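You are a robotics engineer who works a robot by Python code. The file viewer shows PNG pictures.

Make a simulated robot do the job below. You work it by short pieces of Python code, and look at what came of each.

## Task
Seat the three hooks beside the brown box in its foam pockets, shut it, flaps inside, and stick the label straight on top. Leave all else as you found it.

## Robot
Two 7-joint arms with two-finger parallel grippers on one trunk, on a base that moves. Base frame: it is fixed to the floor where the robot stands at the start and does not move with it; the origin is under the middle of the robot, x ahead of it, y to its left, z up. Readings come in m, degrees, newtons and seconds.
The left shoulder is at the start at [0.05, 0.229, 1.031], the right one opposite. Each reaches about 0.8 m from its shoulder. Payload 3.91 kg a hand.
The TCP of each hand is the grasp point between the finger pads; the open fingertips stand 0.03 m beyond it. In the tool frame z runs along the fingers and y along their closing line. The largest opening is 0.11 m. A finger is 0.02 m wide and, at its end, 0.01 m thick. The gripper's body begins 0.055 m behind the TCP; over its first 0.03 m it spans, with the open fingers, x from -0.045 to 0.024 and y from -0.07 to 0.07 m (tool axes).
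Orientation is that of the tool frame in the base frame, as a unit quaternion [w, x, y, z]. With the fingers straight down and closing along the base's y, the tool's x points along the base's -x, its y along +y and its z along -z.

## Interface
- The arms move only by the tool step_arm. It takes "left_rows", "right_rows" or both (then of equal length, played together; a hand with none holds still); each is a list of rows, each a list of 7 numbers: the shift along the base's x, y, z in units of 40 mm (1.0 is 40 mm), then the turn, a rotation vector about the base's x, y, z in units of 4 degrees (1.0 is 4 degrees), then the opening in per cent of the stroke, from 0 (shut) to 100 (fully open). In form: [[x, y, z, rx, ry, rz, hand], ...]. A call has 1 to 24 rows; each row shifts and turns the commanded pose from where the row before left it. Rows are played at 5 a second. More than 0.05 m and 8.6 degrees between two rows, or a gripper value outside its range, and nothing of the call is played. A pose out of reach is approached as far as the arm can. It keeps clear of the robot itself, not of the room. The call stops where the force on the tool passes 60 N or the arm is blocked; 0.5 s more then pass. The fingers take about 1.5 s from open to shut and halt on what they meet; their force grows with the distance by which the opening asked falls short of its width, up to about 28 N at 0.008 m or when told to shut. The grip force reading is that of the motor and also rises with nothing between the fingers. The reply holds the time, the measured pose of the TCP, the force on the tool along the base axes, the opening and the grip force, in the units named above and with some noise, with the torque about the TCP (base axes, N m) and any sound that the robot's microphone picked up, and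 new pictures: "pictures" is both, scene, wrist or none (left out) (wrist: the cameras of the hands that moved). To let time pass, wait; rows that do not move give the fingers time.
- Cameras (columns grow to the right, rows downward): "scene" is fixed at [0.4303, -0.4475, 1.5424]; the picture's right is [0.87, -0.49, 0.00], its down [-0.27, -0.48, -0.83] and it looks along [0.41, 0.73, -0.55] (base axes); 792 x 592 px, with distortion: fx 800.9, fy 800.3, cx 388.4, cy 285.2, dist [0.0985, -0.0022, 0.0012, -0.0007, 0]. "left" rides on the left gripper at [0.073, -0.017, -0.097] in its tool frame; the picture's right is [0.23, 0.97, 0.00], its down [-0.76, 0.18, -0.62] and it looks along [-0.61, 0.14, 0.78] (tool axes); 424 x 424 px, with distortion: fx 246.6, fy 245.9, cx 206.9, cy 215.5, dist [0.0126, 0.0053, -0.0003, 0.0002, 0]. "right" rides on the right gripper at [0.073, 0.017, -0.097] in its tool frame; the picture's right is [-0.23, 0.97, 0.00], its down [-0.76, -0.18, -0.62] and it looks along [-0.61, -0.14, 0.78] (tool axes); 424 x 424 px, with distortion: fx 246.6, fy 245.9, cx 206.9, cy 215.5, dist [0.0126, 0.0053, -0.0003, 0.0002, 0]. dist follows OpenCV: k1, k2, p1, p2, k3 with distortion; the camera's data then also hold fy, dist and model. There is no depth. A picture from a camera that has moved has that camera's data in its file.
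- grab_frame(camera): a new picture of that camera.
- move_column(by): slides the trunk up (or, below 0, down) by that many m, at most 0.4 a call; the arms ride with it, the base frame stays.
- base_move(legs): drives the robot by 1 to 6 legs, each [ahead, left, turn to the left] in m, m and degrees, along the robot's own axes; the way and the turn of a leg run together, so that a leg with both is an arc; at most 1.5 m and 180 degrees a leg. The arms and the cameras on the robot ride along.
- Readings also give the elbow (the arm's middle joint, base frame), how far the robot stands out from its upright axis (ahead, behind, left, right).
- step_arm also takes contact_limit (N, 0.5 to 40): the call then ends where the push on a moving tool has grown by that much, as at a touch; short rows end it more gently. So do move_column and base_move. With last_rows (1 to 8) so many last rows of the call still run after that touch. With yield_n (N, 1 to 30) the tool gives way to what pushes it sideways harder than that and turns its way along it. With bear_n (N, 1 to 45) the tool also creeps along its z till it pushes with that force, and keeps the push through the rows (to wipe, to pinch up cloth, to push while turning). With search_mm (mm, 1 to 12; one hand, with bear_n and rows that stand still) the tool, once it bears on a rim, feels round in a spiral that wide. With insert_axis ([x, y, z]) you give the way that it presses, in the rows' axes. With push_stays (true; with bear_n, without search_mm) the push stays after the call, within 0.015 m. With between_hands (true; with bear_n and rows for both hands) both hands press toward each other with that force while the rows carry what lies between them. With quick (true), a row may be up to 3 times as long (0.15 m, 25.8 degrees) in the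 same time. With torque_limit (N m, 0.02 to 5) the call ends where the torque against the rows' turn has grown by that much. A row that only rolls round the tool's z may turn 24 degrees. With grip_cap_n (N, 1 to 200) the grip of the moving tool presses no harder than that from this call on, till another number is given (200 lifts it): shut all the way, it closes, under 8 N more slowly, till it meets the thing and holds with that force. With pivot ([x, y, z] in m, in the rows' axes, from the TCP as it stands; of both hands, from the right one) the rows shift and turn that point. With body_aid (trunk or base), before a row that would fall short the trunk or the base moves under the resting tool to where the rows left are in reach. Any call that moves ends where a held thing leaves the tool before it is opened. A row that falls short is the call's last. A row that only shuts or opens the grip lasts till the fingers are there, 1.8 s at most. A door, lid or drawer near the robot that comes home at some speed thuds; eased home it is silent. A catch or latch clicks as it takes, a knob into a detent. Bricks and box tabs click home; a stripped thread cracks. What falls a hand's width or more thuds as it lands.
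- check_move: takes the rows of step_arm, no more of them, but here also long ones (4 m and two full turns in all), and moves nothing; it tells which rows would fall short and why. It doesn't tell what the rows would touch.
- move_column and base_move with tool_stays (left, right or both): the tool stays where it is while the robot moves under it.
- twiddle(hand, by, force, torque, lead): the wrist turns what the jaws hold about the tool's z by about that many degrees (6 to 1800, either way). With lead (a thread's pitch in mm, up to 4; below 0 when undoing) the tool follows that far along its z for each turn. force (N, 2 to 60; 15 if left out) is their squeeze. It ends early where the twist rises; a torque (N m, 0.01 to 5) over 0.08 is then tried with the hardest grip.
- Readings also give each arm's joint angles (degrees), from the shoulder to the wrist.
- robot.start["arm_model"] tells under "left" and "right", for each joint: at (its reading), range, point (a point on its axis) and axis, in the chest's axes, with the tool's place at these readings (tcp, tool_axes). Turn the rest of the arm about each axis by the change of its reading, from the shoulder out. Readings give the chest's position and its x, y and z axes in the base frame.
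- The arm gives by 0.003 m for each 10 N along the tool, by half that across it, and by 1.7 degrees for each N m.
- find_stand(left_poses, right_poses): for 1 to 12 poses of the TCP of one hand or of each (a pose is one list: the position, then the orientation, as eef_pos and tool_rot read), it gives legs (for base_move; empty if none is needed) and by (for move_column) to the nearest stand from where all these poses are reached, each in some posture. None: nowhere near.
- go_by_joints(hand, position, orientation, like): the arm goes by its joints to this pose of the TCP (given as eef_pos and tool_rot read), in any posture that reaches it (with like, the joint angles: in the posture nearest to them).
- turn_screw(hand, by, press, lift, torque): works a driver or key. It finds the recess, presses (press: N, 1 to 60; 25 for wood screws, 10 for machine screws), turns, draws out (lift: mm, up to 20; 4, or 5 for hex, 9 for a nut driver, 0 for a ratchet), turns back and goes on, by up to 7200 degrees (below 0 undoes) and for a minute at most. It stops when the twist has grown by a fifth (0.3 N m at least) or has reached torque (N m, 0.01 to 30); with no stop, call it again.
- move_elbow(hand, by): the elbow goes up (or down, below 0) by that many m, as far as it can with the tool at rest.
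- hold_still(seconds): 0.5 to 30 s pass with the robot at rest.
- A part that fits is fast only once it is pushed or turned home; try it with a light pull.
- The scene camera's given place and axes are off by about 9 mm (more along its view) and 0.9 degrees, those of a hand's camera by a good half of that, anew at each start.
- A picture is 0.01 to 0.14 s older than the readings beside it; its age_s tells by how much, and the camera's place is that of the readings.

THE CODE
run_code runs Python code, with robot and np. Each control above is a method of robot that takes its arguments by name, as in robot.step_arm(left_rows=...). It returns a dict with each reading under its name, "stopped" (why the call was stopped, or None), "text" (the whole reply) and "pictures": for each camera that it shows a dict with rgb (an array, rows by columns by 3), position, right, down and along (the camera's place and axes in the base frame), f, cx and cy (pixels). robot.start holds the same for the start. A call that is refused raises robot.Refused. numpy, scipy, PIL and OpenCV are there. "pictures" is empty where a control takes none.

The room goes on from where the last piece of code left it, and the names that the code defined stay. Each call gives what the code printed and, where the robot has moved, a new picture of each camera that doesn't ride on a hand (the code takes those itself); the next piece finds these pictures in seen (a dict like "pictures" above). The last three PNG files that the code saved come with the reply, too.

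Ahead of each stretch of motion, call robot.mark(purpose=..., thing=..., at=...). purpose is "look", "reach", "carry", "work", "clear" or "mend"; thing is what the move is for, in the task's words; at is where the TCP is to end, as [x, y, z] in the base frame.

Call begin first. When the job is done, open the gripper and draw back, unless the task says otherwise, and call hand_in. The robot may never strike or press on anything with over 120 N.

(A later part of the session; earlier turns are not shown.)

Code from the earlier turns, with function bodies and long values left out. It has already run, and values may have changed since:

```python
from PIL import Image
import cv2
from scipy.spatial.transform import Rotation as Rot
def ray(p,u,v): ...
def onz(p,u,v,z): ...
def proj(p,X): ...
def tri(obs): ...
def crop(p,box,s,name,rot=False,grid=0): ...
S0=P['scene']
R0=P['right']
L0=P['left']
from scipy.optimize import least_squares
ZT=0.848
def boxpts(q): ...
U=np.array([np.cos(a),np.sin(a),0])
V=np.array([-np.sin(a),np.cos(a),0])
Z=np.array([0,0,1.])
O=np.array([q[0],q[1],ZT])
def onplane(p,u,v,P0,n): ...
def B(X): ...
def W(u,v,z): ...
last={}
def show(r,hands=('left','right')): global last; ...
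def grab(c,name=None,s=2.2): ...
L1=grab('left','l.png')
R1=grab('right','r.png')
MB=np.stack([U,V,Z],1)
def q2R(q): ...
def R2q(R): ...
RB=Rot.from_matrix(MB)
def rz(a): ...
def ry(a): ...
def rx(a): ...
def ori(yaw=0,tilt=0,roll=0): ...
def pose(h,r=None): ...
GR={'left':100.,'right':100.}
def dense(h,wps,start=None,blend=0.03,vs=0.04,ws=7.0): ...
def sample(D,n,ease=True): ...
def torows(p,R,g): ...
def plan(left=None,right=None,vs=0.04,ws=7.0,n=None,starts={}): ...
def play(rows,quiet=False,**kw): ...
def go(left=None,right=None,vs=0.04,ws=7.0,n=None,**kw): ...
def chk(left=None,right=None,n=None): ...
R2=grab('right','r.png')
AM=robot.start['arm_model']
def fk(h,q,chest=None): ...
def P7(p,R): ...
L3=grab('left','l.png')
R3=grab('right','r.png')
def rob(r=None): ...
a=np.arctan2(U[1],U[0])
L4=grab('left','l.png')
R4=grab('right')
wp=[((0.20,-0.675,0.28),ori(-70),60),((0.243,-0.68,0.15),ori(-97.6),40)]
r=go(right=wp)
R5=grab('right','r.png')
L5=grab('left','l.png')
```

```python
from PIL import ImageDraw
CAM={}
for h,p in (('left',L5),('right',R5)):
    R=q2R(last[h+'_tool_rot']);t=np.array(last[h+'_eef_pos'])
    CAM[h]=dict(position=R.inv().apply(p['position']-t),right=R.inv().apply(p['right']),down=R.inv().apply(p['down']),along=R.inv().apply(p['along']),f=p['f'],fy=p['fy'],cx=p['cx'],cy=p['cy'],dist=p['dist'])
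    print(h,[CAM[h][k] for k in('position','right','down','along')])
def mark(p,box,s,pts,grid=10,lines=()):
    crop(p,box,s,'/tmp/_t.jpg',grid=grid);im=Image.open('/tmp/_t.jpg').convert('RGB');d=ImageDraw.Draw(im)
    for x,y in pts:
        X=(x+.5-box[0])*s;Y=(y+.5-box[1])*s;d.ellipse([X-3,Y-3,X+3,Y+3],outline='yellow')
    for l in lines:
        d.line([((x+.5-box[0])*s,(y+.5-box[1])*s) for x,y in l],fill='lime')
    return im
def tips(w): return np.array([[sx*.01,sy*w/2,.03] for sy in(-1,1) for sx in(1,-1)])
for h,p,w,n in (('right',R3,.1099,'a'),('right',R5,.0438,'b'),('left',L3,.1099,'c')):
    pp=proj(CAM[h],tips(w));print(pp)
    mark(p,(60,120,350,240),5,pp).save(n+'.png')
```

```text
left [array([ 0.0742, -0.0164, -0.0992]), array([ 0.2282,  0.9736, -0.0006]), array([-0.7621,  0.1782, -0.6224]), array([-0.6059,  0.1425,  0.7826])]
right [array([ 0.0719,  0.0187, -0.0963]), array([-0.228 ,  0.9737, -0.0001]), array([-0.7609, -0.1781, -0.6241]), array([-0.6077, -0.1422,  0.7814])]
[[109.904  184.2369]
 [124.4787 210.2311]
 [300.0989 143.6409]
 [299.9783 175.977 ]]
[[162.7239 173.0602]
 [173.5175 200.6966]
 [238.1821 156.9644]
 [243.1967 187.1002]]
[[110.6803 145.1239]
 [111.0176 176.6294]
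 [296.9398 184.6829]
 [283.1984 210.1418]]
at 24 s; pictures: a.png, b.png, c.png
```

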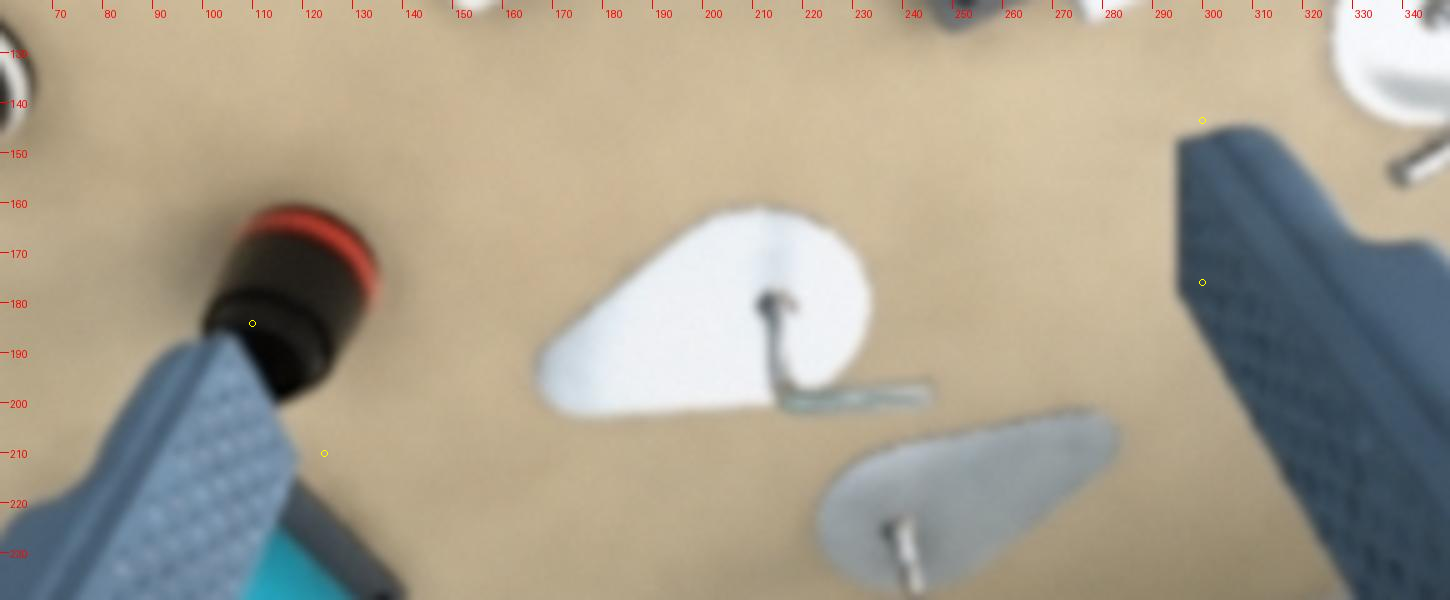

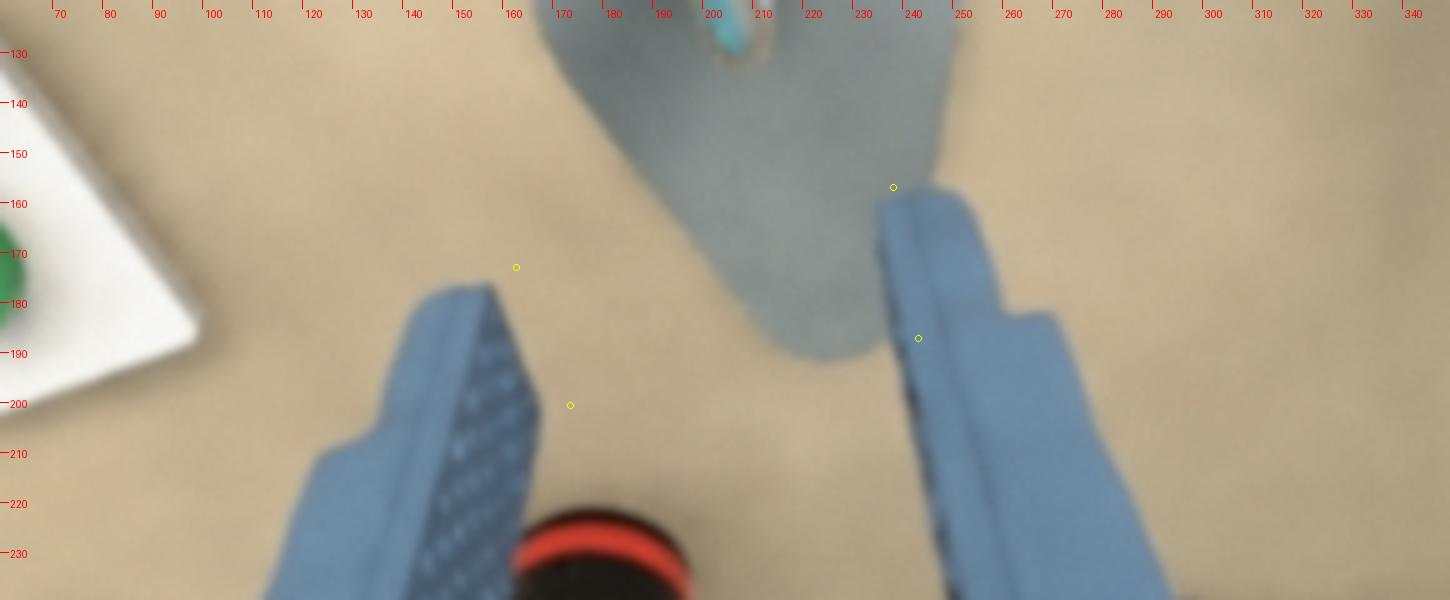

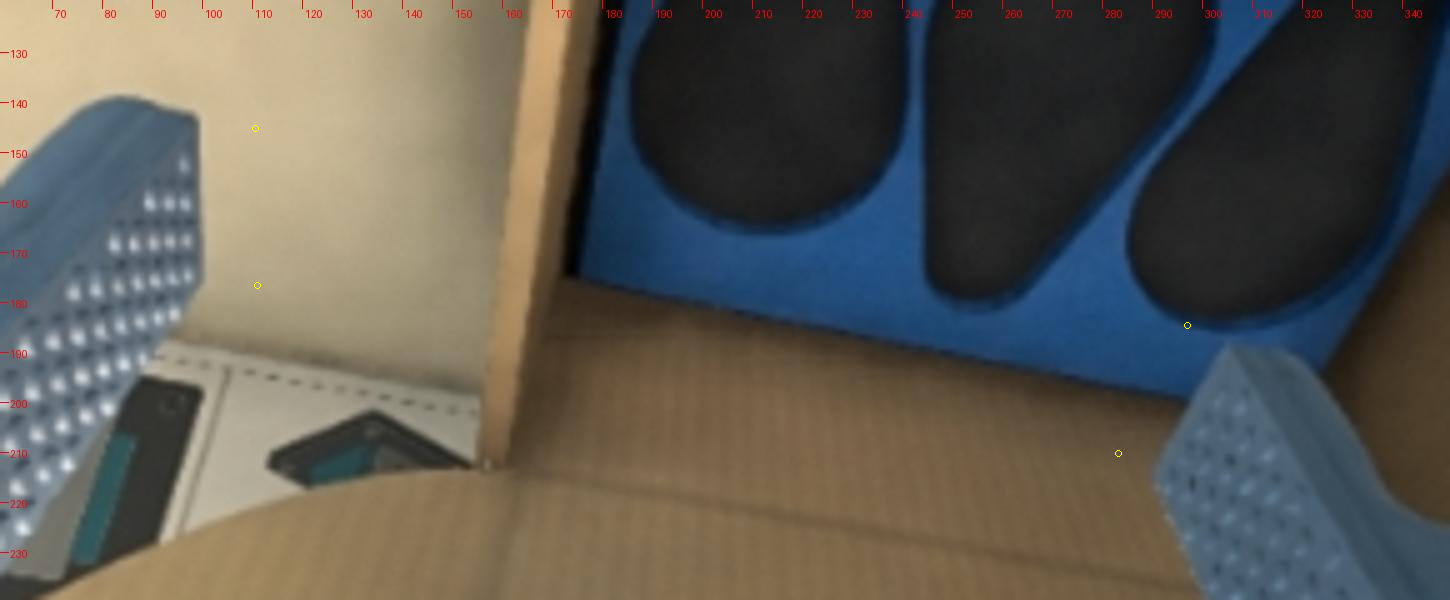

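```python
NOM={'left':np.array([.073,-.017,-.097]),'right':np.array([.073,.017,-.097])}
for h in NOM: CAM[h]['position']=NOM[h]
def which(p): return p.get('name') or ('scene' if p['f']>500 else None)
for n,l in (('left',[L0,L1,L3,L4,L5,CAM['left']]),('right',[R0,R1,R2,R3,R4,R5,CAM['right']])):
    for p in l: p['name']=n
COR={k:np.zeros(6) for k in('left','right','scene')}
def cor(p,C=None):
    c=(C or COR)[which(p)];M=np.stack([p['right'],p['down'],p['along']],1)
    M2=M@Rot.from_rotvec(c[3:]).as_matrix();q=dict(p)
    q.update(position=p['position']+M@c[:3],right=M2[:,0],down=M2[:,1],along=M2[:,2]);return q
OBS={'nft':[(S0,330.5,443),(R1,199.5,80.5),(L3,175,39.5)],
'nbt':[(S0,532.5,421),(R1,231,224.5),(L3,155,213)],
'fft':[(S0,305.5,278.5),(L1,161.5,67)],'fbt':[(S0,461,265),(L1,147.5,224)],
'nfb':[(S0,333.5,522),(R1,201,64),(L3,185,34)],
'card':[(R1,122,231),(R2,290,174),(L4,333,134.5)],
'sbl':[(R2,161,179.5),(L4,197.5,56.5)],'sbr':[(R3,252,117),(L4,101,55.5),(R5,55,6)],'sfr':[(R2,71,167),(R3,226.5,54)],
'green':[(R2,23.5,187.5),(R3,157,87),(R5,42.5,175.5)],
'c1':[(R3,118.5,70.5),(R5,44,207)],'c2':[(R3,153,122),(R5,100,186),(R2,33,208)],'c3':[(R3,195,96),(R5,53,122),(R2,59,192)],
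'h1foot':[(R1,33.5,240.5),(R2,189.5,205.5),(R3,348.5,120.5),(L4,205.5,119.5)],'h1knee':[(R1,17.5,262),(R2,188.5,226),(R3,368,135),(L4,206,134.5)],'h1end':[(R2,163,242),(R3,338.5,154.5),(L4,167.5,136)],
'h3end':[(R2,104,268.5),(R3,244.5,197.5),(L4,52,138.5),(R5,185.5,60)],'h3knee':[(R3,215.5,198.5),(L4,23,127),(R5,206,124)],'h3foot':[(R3,214.5,180),(L4,46.5,114),(R5,208,102)],
'h2foot':[(R2,131.5,274),(R3,239,225),(R5,349,52)],'h2knee':[(R3,243,246),(R5,396,63)],'h2end':[(R3,222.5,263.5),(R5,413,143)],
'la':[(R1,83.5,174.5),(R2,296,72)],'lb':[(R1,39,186),(R2,238,105)],'stand':[(R1,40,200.5),(R2,232,129.5),(L4,355,13)],'standbot':[(R1,117,164),(L3,47,93.5)],
'tablecorner':[(S0,262,235),(L1,417,71)]}
TOOL=[('right',(1,-1),.1099,105.5,186.5),('right',(-1,-1),.1099,119,211.5),('right',(1,1),.1099,295,147),('right',(-1,1),.1099,295,177.5),('right',(1,-1),.0438,158,176),('right',(-1,-1),.0438,168,201.5),('right',(1,1),.0438,234.5,159.5),
('left',(1,-1),.1099,99,142.5),('left',(-1,-1),.1099,100,175.5),('left',(1,1),.1099,305,188),('left',(-1,1),.1099,290,214)]
SCR=[('right',0,-1,79.5,314.5),('right',0,1,277.7,287.3),('right',1,1,373.2,274),('right',1,-1,7,325),('left',0,-1,93.5,309.7),('left',0,1,342.8,341.2)]
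def BA():
    names=list(OBS);X0=np.array([tri([(cor(p),u,v) for p,u,v in OBS[n]])[0] for n in names])
    def res(x):
        C={'left':x[:6],'right':x[6:12],'scene':x[12:18]};hw,tz,sx,sz,ya,yb=x[18:24];X=x[24:].reshape(-1,3);out=[];cache={}
        def cc(p):
            if id(p) not in cache: cache[id(p)]=cor(p,C)
            return cache[id(p)]
        for n,P_ in zip(names,X):
            for p,u,v in OBS[n]: out+=list((proj(cc(p),P_)[0]-[u,v])/.8)
        for h,(a_,b_),w,u,v in TOOL: out+=list((proj(cc(CAM[h]),np.array([a_*hw,b_*w/2,tz]))[0]-[u,v])/.7)
        for h,i,sg,u,v in SCR: out+=list((proj(cc(CAM[h]),np.array([sx,sg*(ya,yb)[i],sz]))[0]-[u,v])/.7)
        for k,s_ in (('left',1),('right',1),('scene',1.8)): out+=list(C[k]/np.array([.004,.004,.008,.007,.007,.007])/s_)
        out+=[(hw-.01)/.0005,(tz-.03)/.0005,(sx-.024)/.003,(sz+.06)/.01]
        return np.array(out)
    s=least_squares(res,np.r_[COR['left'],COR['right'],COR['scene'],.01,.03,.024,-.062,.025,.05,X0.ravel()],loss='soft_l1',x_scale=.001)
    x=s.x;COR.update(left=x[:6],right=x[6:12],scene=x[12:18]);print(COR,x[18:24],'rms',np.sqrt(np.mean(s.fun**2)))
    i=0;PT={}
    for n,P_ in zip(names,x[24:].reshape(-1,3)):
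        k=2*len(OBS[n]);print(n,B(P_),s.fun[i:i+k].round(1));i+=k;PT[n]=B(P_)
    print(s.fun[i:].round(1));return PT
PT=BA()
```

```text
{'left': array([ 0.0011, -0.0007,  0.0121,  0.0118,  0.0012, -0.0063]), 'right': array([ 0.0017, -0.0009,  0.0004, -0.0004,  0.0193, -0.0002]), 'scene': array([ 0.0013, -0.0015,  0.0113, -0.0048, -0.0022, -0.0055])} [ 0.0095  0.03    0.0228 -0.0627  0.0246  0.0449] rms 0.6906115332715542
nft [0.0031 0.0194 0.0967] [-0.  -0.  -0.1 -0.1 -0.   0.1]
nbt [0.2188 0.0212 0.0947] [ 0.2 -0.1  0.8  0.2 -0.5 -1.1]
fft [-0.0003  0.3277  0.0992] [ 0. -0.  0. -0.]
fbt [0.2144 0.3312 0.0975] [-0.3  0.3  0.   0.4]
nfb [ 0.0024  0.0203 -0.0236] [ 0.  -0.1 -0.4 -0.5  0.   0.5]
card [ 0.2717 -0.2217 -0.0054] [ 0.3  1.2 -0.9 -1.6  0.2  0.3]
sbl [ 0.1695 -0.4401 -0.0003] [ 0.2  0.1 -0.1 -0.1]
sbr [ 0.1704 -0.5684 -0.0008] [ 0.2  0.4 -0.8 -1.9  0.4 -0.6]
sfr [ 0.0741 -0.5701 -0.0028] [ 0.2  0.4 -0.2 -0.3]
green [ 0.0631 -0.6764  0.0065] [-2.1  1.5 -0.  -0.5  0.3 -1. ]
c1 [ 0.0218 -0.7161 -0.0046] [ 0. -0.  0.  0.]
c2 [ 0.1044 -0.7142 -0.0053] [ 0.3 -0.1  0.3 -0.5 -3.4  0.2]
c3 [ 0.1028 -0.6364 -0.0089] [-0.5  0.8 -0.1 -0.5 -0.5 -0.4]
h1foot [ 0.2534 -0.4281 -0.0105] [ 0.3 -0.3 -0.3  0.3  0.3  0.1 -0.2 -0.1]
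h1knee [ 0.2548 -0.428   0.052 ] [ 0.4 -0.1 -0.2 -0.4  0.9  0.3 -1.2 -0.2]
h1end [ 0.2504 -0.4782  0.0745] [ 0.4 -0.6  0.5 -0.2 -1.5  0.2]
h3end [ 0.256  -0.6261  0.0761] [-0.6  0.1  0.3 -0.2 -0.9 -0.9  0.4 -0.5]
h3knee [ 0.2516 -0.6728  0.0522] [ 1.8 -0.5  0.6  0.1  0.1  1.1]
h3foot [ 0.2536 -0.6747 -0.0142] [ 0.5 -0.2  1.6  0.4 -0.2  1.8]
h2foot [ 0.3851 -0.6791 -0.0163] [ 1.   1.1 -0.5 -0.2 -0.2 -0. ]
h2knee [ 0.3848 -0.6792  0.0523] [-0.8  0.7 -0.1 -0.3]
h2end [ 0.3855 -0.7269  0.0795] [-0.3  1.  -0.2 -0.2]
la [ 0.0938 -0.1844  0.0637] [-0.  -0.1  0.1  0.1]
lb [ 0.0962 -0.2611  0.064 ] [-0.2 -0.7  0.3  0.5]
stand [ 0.1236 -0.279   0.0623] [ 0.3  0.5  2.3  0.4 -0.7 -1.4]
standbot [ 0.1138 -0.157   0.0032] [-0.2  0.3  0.2 -0.1]
tablecorner [-0.0587  0.6732 -0.0265] [ 0. -0.  0. -0.]
[-0.  -0.1  0.6 -0.6 -0.5  0.2 -0.7 -0.3  0.9 -0.8  1.2  0.1 -1.1  0.6  0.3  0.3  0.4  1.   0.8  0.1  0.7  0.8  0.1  0.6 -0.3 -0.6 -0.1 -0.1 -0.   0.9 -0.2
 -0.6 -0.1  0.2  0.3 -0.2  1.5  1.7  0.2 -0.9  0.4 -0.2  0.  -0.1  2.8 -0.   0.2 -0.2  0.8 -0.4 -0.2 -0.4 -1.  -0.1 -0.4 -0.3]
at 24 s; pictures: none, as the robot has not moved
```

```python
for k,l in ((1,[L1,R1,R2]),(2,[L3,R3]),(3,[L4,R4,L5,R5])):
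    for p in l: p['stand']=k
# carry the R3 points over to R4 (same view, present stand)
g3=cv2.cvtColor(R3['rgb'],cv2.COLOR_RGB2GRAY);g4=cv2.cvtColor(R4['rgb'],cv2.COLOR_RGB2GRAY)
for n in OBS:
    for p,u,v in list(OBS[n]):
        if p is R3:
            q_,st,_=cv2.calcOpticalFlowPyrLK(g3,g4,np.array([[[u,v]]],np.float32),None,winSize=(17,17));print(n,(q_[0,0]-[u,v]).round(1),end=' ');OBS[n].append((R4,float(q_[0,0,0]),float(q_[0,0,1])))
print()
STAND=3;OFF={0:np.zeros(3),1:np.zeros(3),2:np.zeros(3),3:np.zeros(3)}
def cor(p,C=None,F=None):
    c=(C or COR)[which(p)];M=np.stack([p['right'],p['down'],p['along']],1)
    M2=M@Rot.from_rotvec(c[3:]).as_matrix();q=dict(p);pos=p['position']+M@c[:3]
    if 'stand' in p and p['stand'] in (F or OFF):
        o=(F or OFF)[p['stand']];Rz=Rot.from_rotvec([0,0,o[2]]).as_matrix();pos=O+Rz@(pos-O)+o[0]*U+o[1]*V;M2=Rz@M2
    q.update(position=pos,right=M2[:,0],down=M2[:,1],along=M2[:,2]);return q
LEVEL={'nfb':(0,.001),'tablecorner':(0,.002),'c1':(.001,.002),'c2':(.001,.002),'c3':(.001,.002),'h1foot':(.004,.002),'h2foot':(.004,.002),'h3foot':(.004,.002)}
def BA(verbose=True):
    global ZTAB
    names=list(OBS);X0=np.array([tri([(cor(p),u,v) for p,u,v in OBS[n]])[0] for n in names])
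    ks=[k for k in OFF if k!=STAND and k!=0];m=25+3*len(ks)
    def res(x):
        C={'left':x[:6],'right':x[6:12],'scene':x[12:18]};hw,tz,sx,sz,ya,yb,zt=x[18:25];X=x[m:].reshape(-1,3);out=[];cache={}
        F={k:x[25+3*i:28+3*i] for i,k in enumerate(ks)};F[STAND]=np.zeros(3)
        def cc(p):
            if id(p) not in cache: cache[id(p)]=cor(p,C,F)
            return cache[id(p)]
        for n,P_ in zip(names,X):
            for p,u,v in OBS[n]: out+=list((proj(cc(p),P_)[0]-[u,v])/.8)
        for h,(a_,b_),w,u,v in TOOL: out+=list((proj(cc(CAM[h]),np.array([a_*hw,b_*w/2,tz]))[0]-[u,v])/.7)
        for h,i,sg,u,v in SCR: out+=list((proj(cc(CAM[h]),np.array([sx,sg*(ya,yb)[i],sz]))[0]-[u,v])/.7)
        for k,s_ in (('left',1),('right',1),('scene',2.2)): out+=list(C[k]/np.array([.004,.004,.008,.007,.007,.007])/s_)
        out+=[(hw-.01)/.0005,(tz-.03)/.0005,(sx-.024)/.003,(sz+.06)/.01]
        for k in ks: out+=list(F[k]/np.array([.006,.006,.008]))
        for n,(dz,sg) in LEVEL.items(): out.append((X[names.index(n)][2]-ZT-zt-dz)/sg)
        return np.array(out)
    s=least_squares(res,np.r_[COR['left'],COR['right'],COR['scene'],.01,.03,.024,-.062,.025,.05,-.015,np.concatenate([OFF[k] for k in ks]),X0.ravel()],loss='soft_l1',x_scale=.001)
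    x=s.x;COR.update(left=x[:6],right=x[6:12],scene=x[12:18]);OFF.update({k:x[25+3*i:28+3*i] for i,k in enumerate(ks)});OFF[STAND]=np.zeros(3);ZTAB=x[24]
    print(COR,x[18:25],OFF,'rms',np.sqrt(np.mean(s.fun**2)))
    i=0;PT={}
    for n,P_ in zip(names,x[m:].reshape(-1,3)):
        k=2*len(OBS[n]);PT[n]=B(P_)
        if verbose: print(n,B(P_),s.fun[i:i+k].round(1))
        i+=k
    if verbose: print(s.fun[i:].round(1))
    return PT
PT=BA()
def ortho(p,z,u0,u1,v0,v1,res=0.0004):
    us=np.arange(u1,u0,-res);vs=np.arange(v1,v0,-res);uu,vv=np.meshgrid(us,vs,indexing='ij')
    X=O+uu[...,None]*U+vv[...,None]*V+z*Z;px=fproj(cor(p),X.reshape(-1,3)).reshape(*uu.shape,2).astype(np.float32)
    return cv2.remap(p['rgb'],px[...,0],px[...,1],cv2.INTER_CUBIC)
def fproj(p,X):
    X=np.atleast_2d(X)-p['position'];z=X@p['along'];x=X@p['right']/z;y=X@p['down']/z
    k1,k2,p1,p2,k3=p['dist'];r2=x*x+y*y;k=1+k1*r2+k2*r2*r2
    return np.stack([p['f']*(x*k+2*p1*x*y+p2*(r2+2*x*x))+p['cx'],p['fy']*(y*k+p1*(r2+2*y*y)+2*p2*x*y)+p['cy']],1)
proj=fproj
Image.fromarray(np.hstack([ortho(p,ZTAB+.003,0.18,0.46,-0.80,-0.55,.0005) for p in (R4,R5,L4)])).save('a.png')
```

```text
sbr [-0.5  0.2] sfr [-0.7  0.1] green [-0.8  0.1] c1 [-0.8  0.1] c2 [-0.6 -0.1] c3 [-0.8  0.2] h1foot [-0.2  0.1] h1knee [-0.2 -0.1] h1end [-0.2 -0.1] h3end [1.  0.3] h3knee [-0.1 -0.2] h3foot [-0.1  0.4] h2foot [0.2 0.6] h2knee [ 0.4 -0.1] h2end [-0.  -0.1] 
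{'left': array([ 0.0011, -0.0011,  0.012 ,  0.0085, -0.0002, -0.0062]), 'right': array([ 0.0022, -0.0012,  0.0001, -0.0023,  0.0149,  0.0007]), 'scene': array([-0.0005,  0.0001,  0.0283,  0.003 ,  0.0008, -0.0003])} [ 0.0095  0.03    0.0226 -0.0625  0.0249  0.0454 -0.0101] {0: array([0., 0., 0.]), 1: array([ 0.003 ,  0.0024, -0.0031]), 2: array([ 0.0016,  0.002 , -0.0009]), 3: array([0., 0., 0.])} rms 0.7093556188758986
nft [0.0047 0.0219 0.1058] [-0.2  0.   0.2 -0.2 -0.3  0.2]
nbt [0.2151 0.023  0.1031] [ 0.1 -0.1  1.7  0.3 -0.8 -0.9]
fft [0.0033 0.3306 0.1054] [-0.1  0.  -0.   0.1]
fbt [0.2146 0.3331 0.1033] [-0.3  0.3  0.   0.5]
nfb [ 0.0041  0.0227 -0.0101] [ 0.2 -0.1  0.  -0.5 -0.3  0.2]
card [ 0.2729 -0.2221 -0.0049] [ 0.2  0.9 -1.1 -1.9  0.3  0.5]
sbl [ 0.1705 -0.4404 -0.0007] [-0.1 -0.   0.   0. ]
sbr [ 0.1708 -0.5681  0.0005] [-0.1  0.4 -0.6 -2.1  0.3 -0.8 -0.2  0.2]
sfr [ 0.075  -0.569  -0.0014] [ 0.6  0.9 -0.1 -0.3 -0.2 -0.2]
green [ 0.0636 -0.6752  0.008 ] [-1.5  2.1 -0.1 -0.4  0.2 -1.4 -0.1 -0. ]
c1 [ 0.0219 -0.7149 -0.004 ] [-0.2 -0.4  0.4 -0.6 -0.2  0.1]
c2 [ 0.1043 -0.7135 -0.0054] [ 0.  -0.6  0.9 -1.1 -2.5  0.1  0.  -0. ]
c3 [ 0.1028 -0.6354 -0.0082] [-0.7  0.3 -0.1 -1.1 -0.1 -0.4 -0.6  0.3]
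h1foot [ 0.2537 -0.4286 -0.0082] [ 0.1 -0.1 -0.8  0.7  0.6  0.1 -0.3 -0.1  0.2 -0.2]
h1knee [ 0.2553 -0.4285  0.053 ] [ 0.6 -0.3 -0.7 -0.3  0.7  0.2 -1.2 -0.1  0.3  0.1]
h1end [ 0.2509 -0.4782  0.0754] [ 0.3 -0.5  0.4 -0.2 -1.2  0.4  0.  -0.1]
h3end [ 0.2561 -0.6257  0.0778] [-0.4  0.3  0.2  0.1 -0.7 -0.7  0.3 -0.8 -1.6 -0.1]
h3knee [ 0.2515 -0.6728  0.0533] [ 1.3 -0.5  0.4 -0.3  0.3  1.8  1.  -0.1]
h3foot [ 0.253  -0.6736 -0.0092] [ 0.8  0.5  0.7  0.5 -0.8  2.2  0.5  0.2]
h2foot [ 0.3805 -0.6769 -0.0071] [ 0.2  2.5  0.2  0.5 -0.3 -0.1 -0.3 -0.3]
h2knee [ 0.3823 -0.6781  0.0557] [-0.6  0.6 -0.3 -0.6 -1.3  0.8]
h2end [ 0.3838 -0.7258  0.0811] [-0.2  0.5 -0.2 -0.3 -0.3  0.7]
la [ 0.096  -0.1834  0.0644] [ 0.1  0.1 -0.1 -0.1]
lb [ 0.0977 -0.2599  0.0654] [-0.1 -0.4  0.2  0.3]
stand [ 0.1248 -0.2791  0.0624] [ 0.1  0.3  1.1  0.3 -0.5 -0.7]
standbot [ 0.1189 -0.16   -0.0046] [ 0. -0. -0.  0.]
tablecorner [-0.0519  0.6634 -0.0104] [ 0.2 -0.2 -0.  -0.2]
[ 0.7  0.2  1.4 -0.4 -0.3  0.2 -0.4 -0.2  1.3 -0.5  1.7  0.3 -1.   0.7  0.9  0.3  1.   1.1  1.2 -0.1  1.   0.6 -0.3  0.4 -0.9 -0.5  0.1  0.   0.2  0.6 -0.4
 -0.5 -0.2  0.2  0.3 -0.3  1.5  1.2 -0.  -0.9  0.6 -0.3  0.  -0.3  2.1  0.1 -0.1  0.   1.6  0.2  0.1 -0.  -0.9 -0.1 -0.5 -0.2  0.5  0.4 -0.4  0.3  0.3 -0.1
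 -0.  -0.1  2.5  1.9  0.4 -1.1 -0.5 -1.6]
at 24 s; pictures: a.png
```

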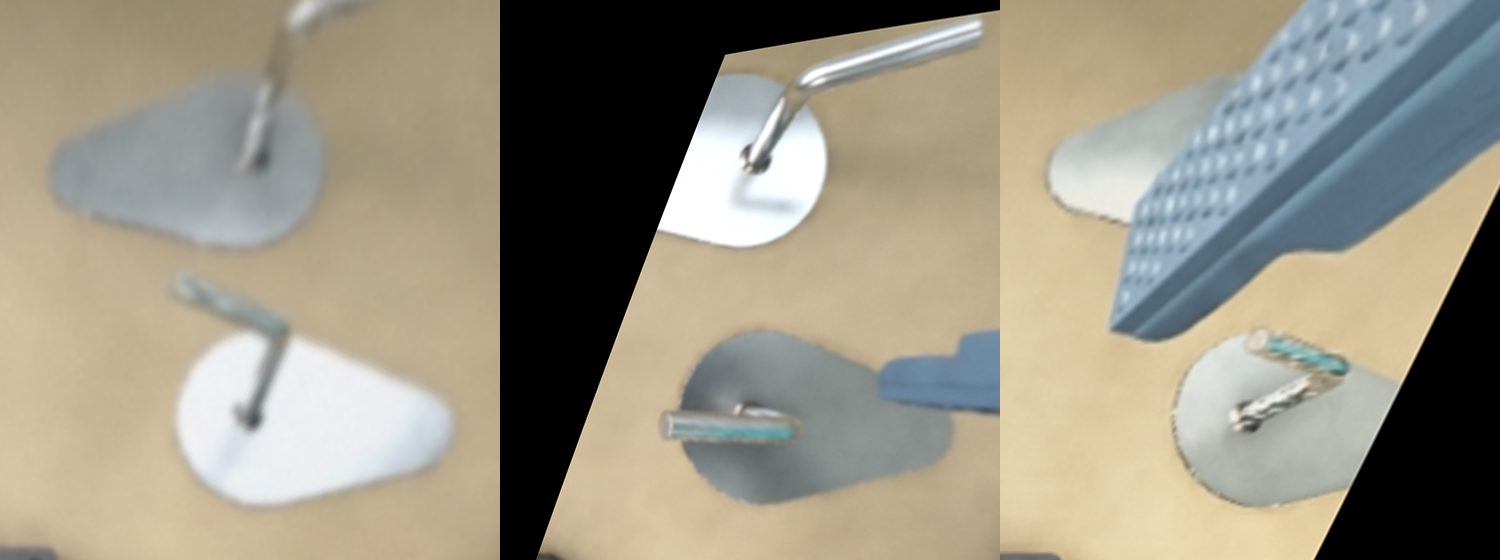

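```python
_grab=grab
def grab(c,name=None,s=2.2):
    p=_grab(c,name,s)
    if c!='scene':
        p['name']=c;p['stand']=STAND
        M=np.stack([p['right'],p['down'],p['along']],1);C=CAM[c];Mc=np.stack([C['right'],C['down'],C['along']],1)
        R=Rot.from_matrix(M@Mc.T);p['tool']=(B(p['position']-R.apply(NOM[c])),RB.inv()*R)
    return p
def grip(h,g,**kw):
    r=robot.step_arm(**{h+'_rows':[[0,0,0,0,0,0,g]]},**kw);GR[h]=g;show(r,[h]);return r
robot.mark(purpose='reach',thing='hook',at=W(0.252,-0.669,0.055).tolist())
r=go(right=[((0.252,-0.669,0.115),ori(-94.5),32),((0.252,-0.669,0.055),None,24)],vs=0.025)
r=grip('right',0)
R6=grab('right','r.png')
```

```text
t 25.0 stopped None
right B [ 0.2536 -0.6688  0.0544] F(uvz) [-0.3  0.4 -0.4] w 0.0278 g 0.1 elbowB [ 0.04  -0.864  0.319] j [92.7, -16.5, -114.4, 44.9, -70.3, 74.6, -39.3]
right joints allow a turn about the tool's z of [220.0, -130.0]
t 25.7 stopped None
right B [ 0.2528 -0.6686  0.0554] F(uvz) [ 0.7  0.4 -0.4] w 0.0095 g 28.2 elbowB [ 0.04  -0.864  0.319] j [92.8, -16.5, -114.4, 44.9, -70.2, 74.8, -39.3]
right joints allow a turn about the tool's z of [220.0, -130.0]
at 26 s; pictures: scene, r.png
```

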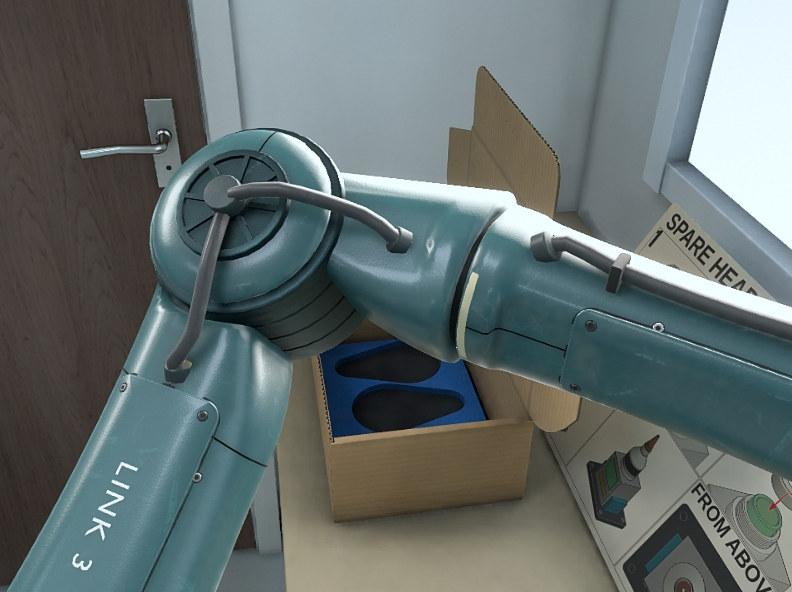

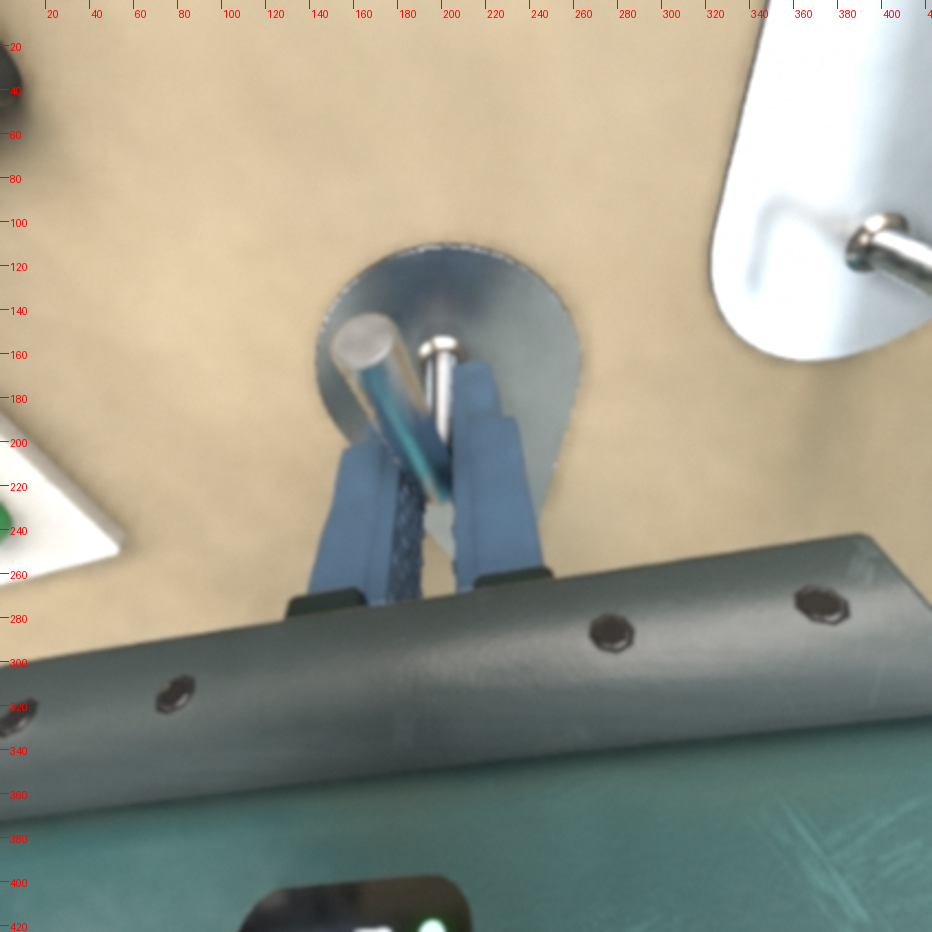

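```python
wp=[((0.25,-0.67,0.12),None,None,0.03),((0.20,-0.73,0.23),ori(-70)),((0.06,-0.84,0.32),ori(-15))]
chk(right=wp)
robot.mark(purpose='carry',thing='hook',at=W(*wp[-1][0]).tolist())
r=go(right=wp)
R7=grab('right','r.png')
print('nozzle',[B(onz(cor(R3),350.5,106.5,ZT+z)).round(3) for z in (0.18,0.2,0.21,0.22,0.24)])
wpl=[((0.34,-0.62,0.27),ori(-65),55),((0.382,-0.682,0.15),ori(-87),36),((0.382,-0.682,0.056),)]
chk(left=wpl)
```

```text
every row is in reach
t 29.2 stopped None
right B [ 0.061  -0.8403  0.3208] F(uvz) [ 0.7 -0.1 -2.5] w 0.0095 g 28.2 elbowB [-0.076 -1.101  0.458] j [122.3, 32.9, -89.5, 108.0, -58.4, 98.4, -99.4]
right joints allow a turn about the tool's z of [310.0, -80.0]
nozzle [array([ 0.138, -0.494,  0.18 ]), array([ 0.128, -0.501,  0.2  ]), array([ 0.123, -0.505,  0.21 ]), array([ 0.118, -0.509,  0.22 ]), array([ 0.108, -0.516,  0.24 ])]
left hand would fall short: row 7, 8, 9, 10, 11, 12 (row 7: joint 1, 2 at its end (1 is at the shoulder); short by 0.018 m and 4.0 degrees; another posture of the arm reaches the last pose; with body_aid the robot looks for a place from which the rows are in reach)
at 29 s; pictures: scene, r.png
```

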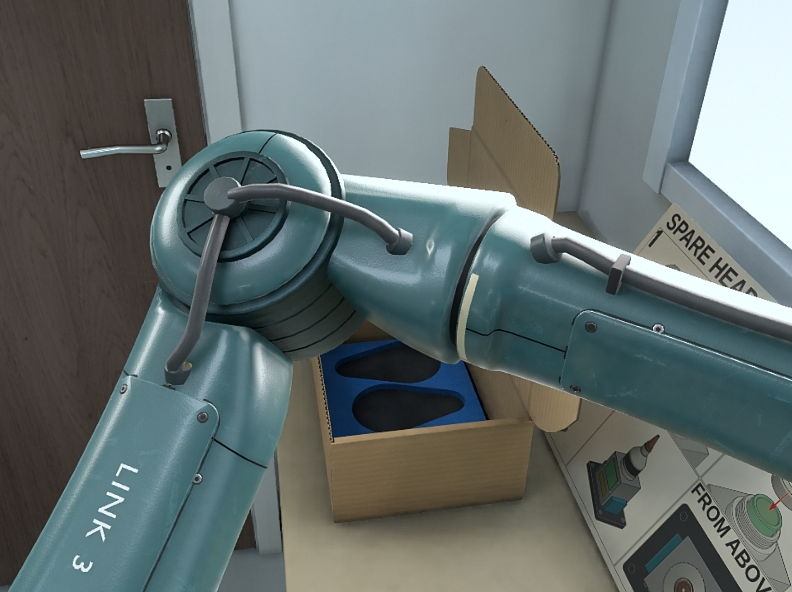

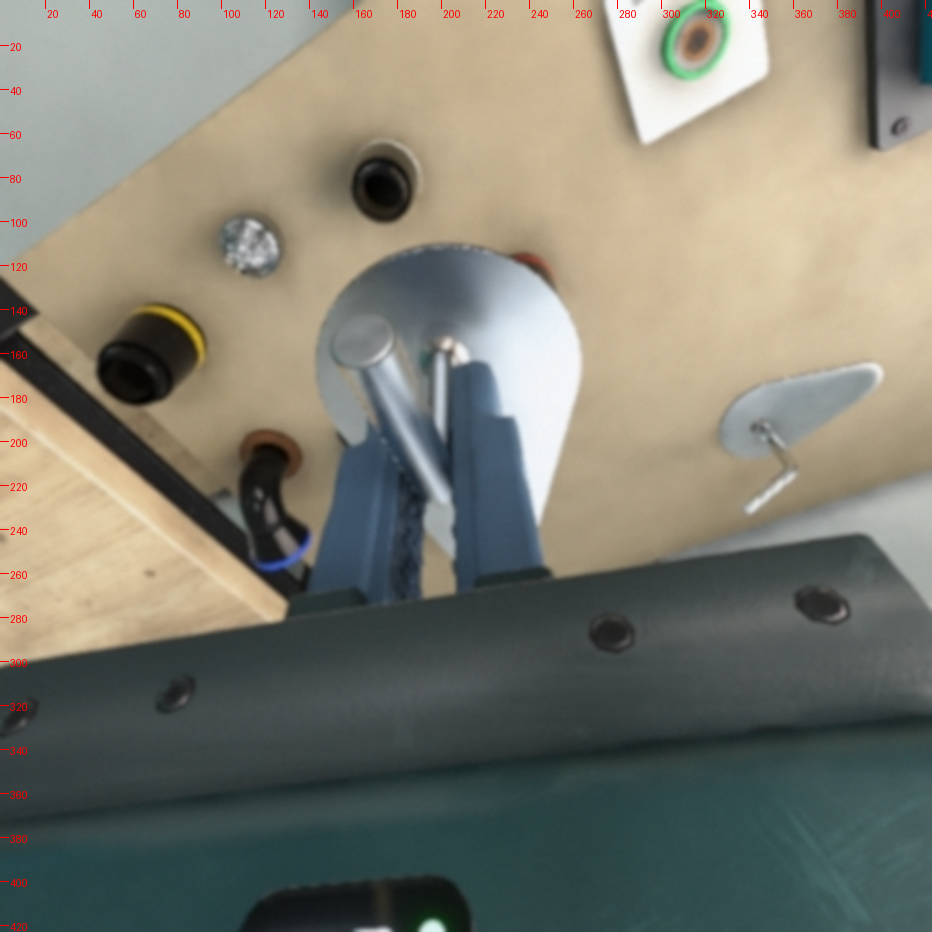

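```python
print('rack',[B(onz(cor(R7),*pp,ZT-.01)).round(3) for pp in [(17,141),(100,218),(0,124)]])
def chest(r=None):
    r=r or last; return B(np.array(r['chest position'])), MB.T@np.array(r['chest axes']).T
def mkchest(u,v,hd,z=1.1605): return np.array([u,v,z-ZT]),rz(hd).as_matrix()
def fkB(h,q,ch=None):
    c,M=ch or chest();t,R,pts=fk(h,q);return c+M@t,M@R,c+pts@M.T
def ik(h,p,R,q0,ch=None,wq=1e-4,margin=3):
    rg=np.array(AM[h]['range']);q0=np.clip(np.array(q0,float),rg[:,0]+margin+.1,rg[:,1]-margin-.1)
    def f(q):
        t,Rm,_=fkB(h,q,ch);return np.r_[t-p,0.2*(Rot.from_matrix(Rm)*R.inv()).as_rotvec(),wq*np.radians(q-q0)*10]
    s=least_squares(f,q0,bounds=(rg[:,0]+margin,rg[:,1]-margin),max_nfev=60);return s.x,np.linalg.norm(s.fun[:6])
ql=np.array(last['left_joint angles']);print(fkB('left',ql)[0],pose('left')[0])
for tgt,yaw in (((0.30,-0.62,0.30),-70),((0.37,-0.675,0.2),-87)):
  for like in ([110,0,-90,50,100,-90,-50],[130,10,-90,50,130,-90,-50],[90,0,-60,50,70,-90,-50]):
    q1,e=ik('left',np.array(tgt),ori(yaw),like);print(q1.round(0),round(e,4))
    for s_ in (.2,.4,.6,.8):
        t,Rm,pts=fkB('left',ql+(q1-ql)*s_);print('   ',t.round(3),Rm[:,2].round(2),pts[3].round(3))
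```

```text
rack [array([-0.006, -1.172, -0.01 ]), array([ 0.194, -1.168, -0.01 ]), array([-0.038, -1.17 , -0.01 ])]
[ 0.2027 -0.4297  0.3029] [ 0.2014 -0.4285  0.3022]
[ 113.   26.  -96.   67.  107. -102.  -17.] 0.0
    [ 0.199 -0.297  0.289] [ 0.09 -0.26 -0.96] [-0.103 -0.174  0.416]
    [ 0.216 -0.294  0.212] [ 0.04 -0.53 -0.85] [-0.085 -0.161  0.309]
    [ 0.262 -0.403  0.176] [-0.13 -0.62 -0.78] [ 0.003 -0.209  0.258]
    [ 0.291 -0.537  0.213] [-0.22 -0.42 -0.88] [ 0.091 -0.297  0.304]
[ 122.   24. -114.   67.  120.  -94.  -20.] 0.0
    [ 0.198 -0.3    0.281] [ 0.08 -0.31 -0.95] [-0.106 -0.173  0.413]
    [ 0.218 -0.315  0.201] [ 0.02 -0.61 -0.79] [-0.081 -0.162  0.304]
    [ 0.261 -0.441  0.172] [-0.18 -0.68 -0.71] [ 0.013 -0.215  0.264]
    [ 0.282 -0.57   0.211] [-0.28 -0.45 -0.85] [ 0.096 -0.306  0.33 ]
[ 102.   26.  -76.   67.   93. -112.  -15.] 0.0
    [ 0.201 -0.295  0.295] [ 0.09 -0.21 -0.97] [-0.1   -0.175  0.416]
    [ 0.214 -0.276  0.221] [ 0.06 -0.45 -0.89] [-0.085 -0.161  0.308]
    [ 0.261 -0.37   0.178] [-0.09 -0.54 -0.83] [-0.003 -0.207  0.247]
    [ 0.297 -0.508  0.211] [-0.19 -0.38 -0.9 ] [ 0.089 -0.297  0.275]
[100.   9. -96.  38.  99. -95. -46.] 0.0
    [ 0.218 -0.27   0.268] [ 0.11 -0.3  -0.95] [-0.096 -0.17   0.397]
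    [ 0.243 -0.264  0.143] [ 0.07 -0.58 -0.81] [-0.069 -0.169  0.273]
    [ 0.297 -0.403  0.065] [-0.14 -0.66 -0.74] [ 0.026 -0.243  0.211]
    [ 0.339 -0.569  0.088] [-0.28 -0.44 -0.85] [ 0.116 -0.364  0.251]
[ 105.    8. -112.   38.  115.  -90.  -48.] 0.0
    [ 0.215 -0.275  0.257] [ 0.09 -0.35 -0.93] [-0.097 -0.169  0.395]
    [ 0.239 -0.286  0.128] [ 0.02 -0.65 -0.76] [-0.066 -0.17   0.27 ]
    [ 0.288 -0.437  0.056] [-0.21 -0.71 -0.67] [ 0.033 -0.248  0.214]
    [ 0.325 -0.592  0.08 ] [-0.33 -0.46 -0.82] [ 0.121 -0.371  0.265]
[  90.    7.  -64.   38.   69. -105.  -47.] 0.0
    [ 0.225 -0.262  0.286] [ 0.16 -0.22 -0.96] [-0.094 -0.171  0.397]
    [ 0.249 -0.227  0.168] [ 0.14 -0.44 -0.89] [-0.071 -0.168  0.271]
    [ 0.31  -0.346  0.079] [-0.03 -0.55 -0.83] [ 0.017 -0.241  0.199]
    [ 0.359 -0.526  0.094] [-0.18 -0.4  -0.9 ] [ 0.108 -0.365  0.222]
at 29 s; pictures: none, as the robot has not moved
```

```python
for u_,v_,hd in ((-.27,-.6665,-20),(-.27,-.6665,-25),(-.27,-.6665,-30),(-.285,-.6665,-30),(-.29,-.6665,-35)):
    ch=mkchest(u_,v_,hd);q1=ql;print(u_,hd)
    for tgt in ((0.35,-0.65,0.28),(0.382,-0.682,0.15),(0.382,-0.682,0.056)):
        q1,e=ik('left',np.array(tgt),ori(-87),q1,ch);pts=fkB('left',q1,ch)[2];print('   ',q1.round(0),round(e,4),pts[3].round(3))
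    print('   hand rides to',fkB('left',ql,ch)[0],'right',fkB('right',last['right_joint angles'],ch)[0],fkB('right',last['right_joint angles'],ch)[2][3])
for z in (0.05,0.1,0.15,0.2):
    print(z,B(onz(cor(R7),0,185,ZT+z)),B(onz(cor(R7),126,280,ZT+z)),B(onz(cor(R4),15,275,ZT+z)),B(onz(cor(R4),0,263,ZT+z)))
```

```text
-0.27 -20
    [-63. 144.  73.  72. 110. -91. -33.] 0.0277 [ 0.134 -0.392  0.426]
    [-63. 144.  52.  80. 115. -62. -33.] 0.0662 [ 0.136 -0.39   0.42 ]
    [-63. 144.  40.  87. 115. -45. -32.] 0.0929 [ 0.137 -0.388  0.416]
   hand rides to [ 0.2319 -0.4914  0.3028] right [ 0.0347 -0.8797  0.3212] [-0.1379 -1.1196  0.4575]
-0.27 -25
    [-60. 144.  67.  67. 114. -95. -35.] 0.0 [ 0.152 -0.426  0.435]
    [-63. 144.  49.  75. 118. -67. -34.] 0.0352 [ 0.159 -0.426  0.419]
    [-63. 144.  36.  83. 119. -48. -33.] 0.0624 [ 0.16  -0.424  0.415]
   hand rides to [ 0.2452 -0.5358  0.3028] right [ 0.015  -0.9055  0.3212] [-0.1779 -1.1294  0.4575]
-0.27 -30
    [-46. 141.  44.  73. 126. -87. -37.] 0.0 [ 0.144 -0.431  0.476]
    [-63. 144.  45.  70. 121. -72. -37.] 0.0054 [ 0.179 -0.464  0.418]
    [-63. 144.  31.  79. 124. -51. -36.] 0.0335 [ 0.18  -0.461  0.414]
   hand rides to [ 0.2547 -0.5813  0.3028] right [-0.007  -0.9294  0.3212] [-0.2186 -1.1357  0.4575]
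-0.285 -30
    [-48. 143.  44.  69. 126. -87. -40.] 0.0 [ 0.134 -0.441  0.472]
    [-63. 144.  44.  68. 122. -71. -39.] 0.0129 [ 0.164 -0.464  0.417]
    [-63. 144.  30.  78. 125. -50. -38.] 0.0406 [ 0.165 -0.461  0.414]
   hand rides to [ 0.2397 -0.5813  0.3028] right [-0.022  -0.9294  0.3212] [-0.2336 -1.1357  0.4575]
-0.29 -35
    [-43. 136.  40.  73. 124. -88. -38.] 0.0 [ 0.14  -0.435  0.471]
    [-61. 140.  40.  67. 123. -73. -40.] 0.0 [ 0.173 -0.48   0.418]
    [-63. 144.  24.  73. 132. -52. -42.] 0.0163 [ 0.176 -0.499  0.412]
   hand rides to [ 0.2401 -0.6273  0.3028] right [-0.0509 -0.9513  0.3212] [-0.2797 -1.1383  0.4575]
0.05 [ 0.0322 -1.2131  0.05  ] [ 0.3413 -1.197   0.05  ] [ 0.2298 -1.1635  0.05  ] [ 0.188  -1.1545  0.05  ]
0.1 [ 0.0272 -1.157   0.1   ] [ 0.2942 -1.1431  0.1   ] [ 0.2009 -1.0812  0.1   ] [ 0.165  -1.0734  0.1   ]
0.15 [ 0.0221 -1.1009  0.15  ] [ 0.247  -1.0892  0.15  ] [ 0.172  -0.9988  0.15  ] [ 0.142  -0.9923  0.15  ]
0.2 [ 0.0171 -1.0448  0.2   ] [ 0.1999 -1.0353  0.2   ] [ 0.1431 -0.9164  0.2   ] [ 0.1189 -0.9112  0.2   ]
at 29 s; pictures: none, as the robot has not moved
```

```python
NOZ=np.array([0.123,-0.505,0.21])
def segd(P_,a_,b_):
    t=np.clip((P_-a_)@(b_-a_)/((b_-a_)@(b_-a_)),0,1);return np.linalg.norm(a_+t*(b_-a_)-P_)
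ch=mkchest(-.27,-.6665,-26,1.2205)
q1,e=ik('left',np.array((0.36,-0.67,0.30)),ori(-87),[115,15,-110,55,115,-90,-30],ch);print(q1.round(0),e)
for s_ in np.linspace(0,1,11):
    t,Rm,pts=fkB('left',ql+(q1-ql)*s_,ch);cam=t+Rm@np.array([.09,-.02,-.11]);print(t.round(3),'wrist',pts[5].round(3),'cam',cam.round(3),'elb',pts[3].round(3),round(min(segd(NOZ,pts[1],pts[3]),segd(NOZ,pts[3],pts[5]),segd(NOZ,pts[5],t),np.linalg.norm(cam-NOZ)),3))
QL1=q1
for j3 in (-80,-100,-120,-140):
    q2,e=ik('left',np.array((0.382,-0.682,0.056)),ori(-87),[85,10,j3,50,100,-80,-40],ch);pts=fkB('left',q2,ch)[2];print(q2.round(0),e.round(4),pts[3],min(segd(NOZ,pts[1],pts[3]),segd(NOZ,pts[3],pts[5])))
```

```text
[ 116.   35. -115.   66.  113.  -90.  -34.] 3.2411019885533135e-06
[ 0.247 -0.545  0.363] wrist [ 0.247 -0.545  0.553] cam [ 0.158 -0.523  0.473] elb [ 0.057 -0.312  0.558] 0.201
[ 0.269 -0.466  0.365] wrist [ 0.265 -0.442  0.554] cam [ 0.175 -0.442  0.471] elb [ 0.027 -0.261  0.528] 0.217
[ 0.279 -0.41   0.341] wrist [ 0.275 -0.36   0.524] cam [ 0.184 -0.377  0.444] elb [ 0.009 -0.225  0.483] 0.224
[ 0.285 -0.388  0.298] wrist [ 0.288 -0.312  0.472] cam [ 0.194 -0.339  0.398] elb [ 0.008 -0.208  0.431] 0.219
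[ 0.294 -0.402  0.253] wrist [ 0.308 -0.306  0.416] cam [ 0.211 -0.333  0.347] elb [ 0.025 -0.21   0.382] 0.204
[ 0.304 -0.446  0.217] wrist [ 0.334 -0.339  0.371] cam [ 0.233 -0.358  0.305] elb [ 0.055 -0.23   0.346] 0.191
[ 0.314 -0.507  0.198] wrist [ 0.36  -0.401  0.349] cam [ 0.259 -0.403  0.28 ] elb [ 0.093 -0.265  0.33 ] 0.184
[ 0.321 -0.569  0.198] wrist [ 0.378 -0.477  0.354] cam [ 0.284 -0.457  0.279] elb [ 0.13  -0.308  0.338] 0.182
[ 0.328 -0.622  0.214] wrist [ 0.384 -0.554  0.383] cam [ 0.306 -0.509  0.3  ] elb [ 0.159 -0.355  0.369] 0.201
[ 0.341 -0.656  0.246] wrist [ 0.377 -0.621  0.43 ] cam [ 0.324 -0.552  0.344] elb [ 0.172 -0.401  0.418] 0.214
[ 0.36 -0.67  0.3 ] wrist [ 0.36 -0.67  0.49] cam [ 0.335 -0.581  0.41 ] elb [ 0.164 -0.442  0.48 ] 0.243
[ 78.  32. -92.  55.  86. -77. -37.] 0.0 [ 0.1803 -0.4697  0.3145] 0.11828690566666049
[  83.   31. -104.   55.   95.  -72.  -37.] 0.0 [ 0.1836 -0.4742  0.3347] 0.1344731047470304
[  88.   30. -115.   55.  104.  -68.  -37.] 0.0 [ 0.1854 -0.4815  0.3537] 0.14904508279356432
[  92.   27. -124.   55.  112.  -64.  -39.] 0.0 [ 0.1859 -0.491   0.3706] 0.1617074285714285
at 29 s; pictures: none, as the robot has not moved
```

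```python
print('wall',B(onz(cor(L4),200,240.5,ZT-.01)),B(onz(cor(R7),300,253,ZT-.01)))
robot.mark(purpose='reach',thing='hook',at=W(0.382,-0.682,0.056).tolist())
r=robot.move_column(by=0.06);show(r,())
r=robot.base_move(legs=[[0,0,-14]]);show(r);print(rob())
if not r['stopped']:
    try:
        r=robot.go_by_joints(hand='left',position=W(0.355,-0.67,0.30).tolist(),orientation=R2q(RB*ori(-87)),like=[float(x) for x in QL1]);show(r)
    except robot.Refused as e: print('refused',e)
L8=grab('left','l.png');R8=grab('right','r.png')
```

```text
wall [ 0.5188 -0.4357 -0.01  ] [ 0.52   -0.8047 -0.01  ]
t 30.5 stopped None
t 31.8 stopped None
left B [ 0.2461 -0.5483  0.3624] F(uvz) [ 0.4 -0.4  0.4] w 0.1099 g 0.1 elbowB [ 0.054 -0.315  0.559] j [-20.8, 129.3, 30.4, 101.4, 126.4, -86.7, 27.9]
right B [ 0.01   -0.9147  0.3815] F(uvz) [ 0.5  0.5 -2.1] w 0.0095 g 28.4 elbowB [-0.184 -1.135  0.517] j [122.1, 32.9, -89.5, 108.1, -58.6, 98.3, -99.2]
(array([-0.2723, -0.6735]), np.float64(-26.01314648190771), 1.2214)
t 36.8 stopped None
left B [ 0.3552 -0.6711  0.3005] F(uvz) [-0.1  0.7  0.8] w 0.1099 g 0.1 elbowB [ 0.162 -0.436  0.474] j [114.5, 36.7, -111.3, 68.3, 110.1, -91.7, -33.1]
right B [ 0.0097 -0.9145  0.3823] F(uvz) [-0.2  0.2 -1. ] w 0.0095 g 28.5 elbowB [-0.184 -1.135  0.517] j [122.1, 32.9, -89.5, 108.1, -58.6, 98.4, -99.2]
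at 37 s; pictures: scene, l.png, r.png
```

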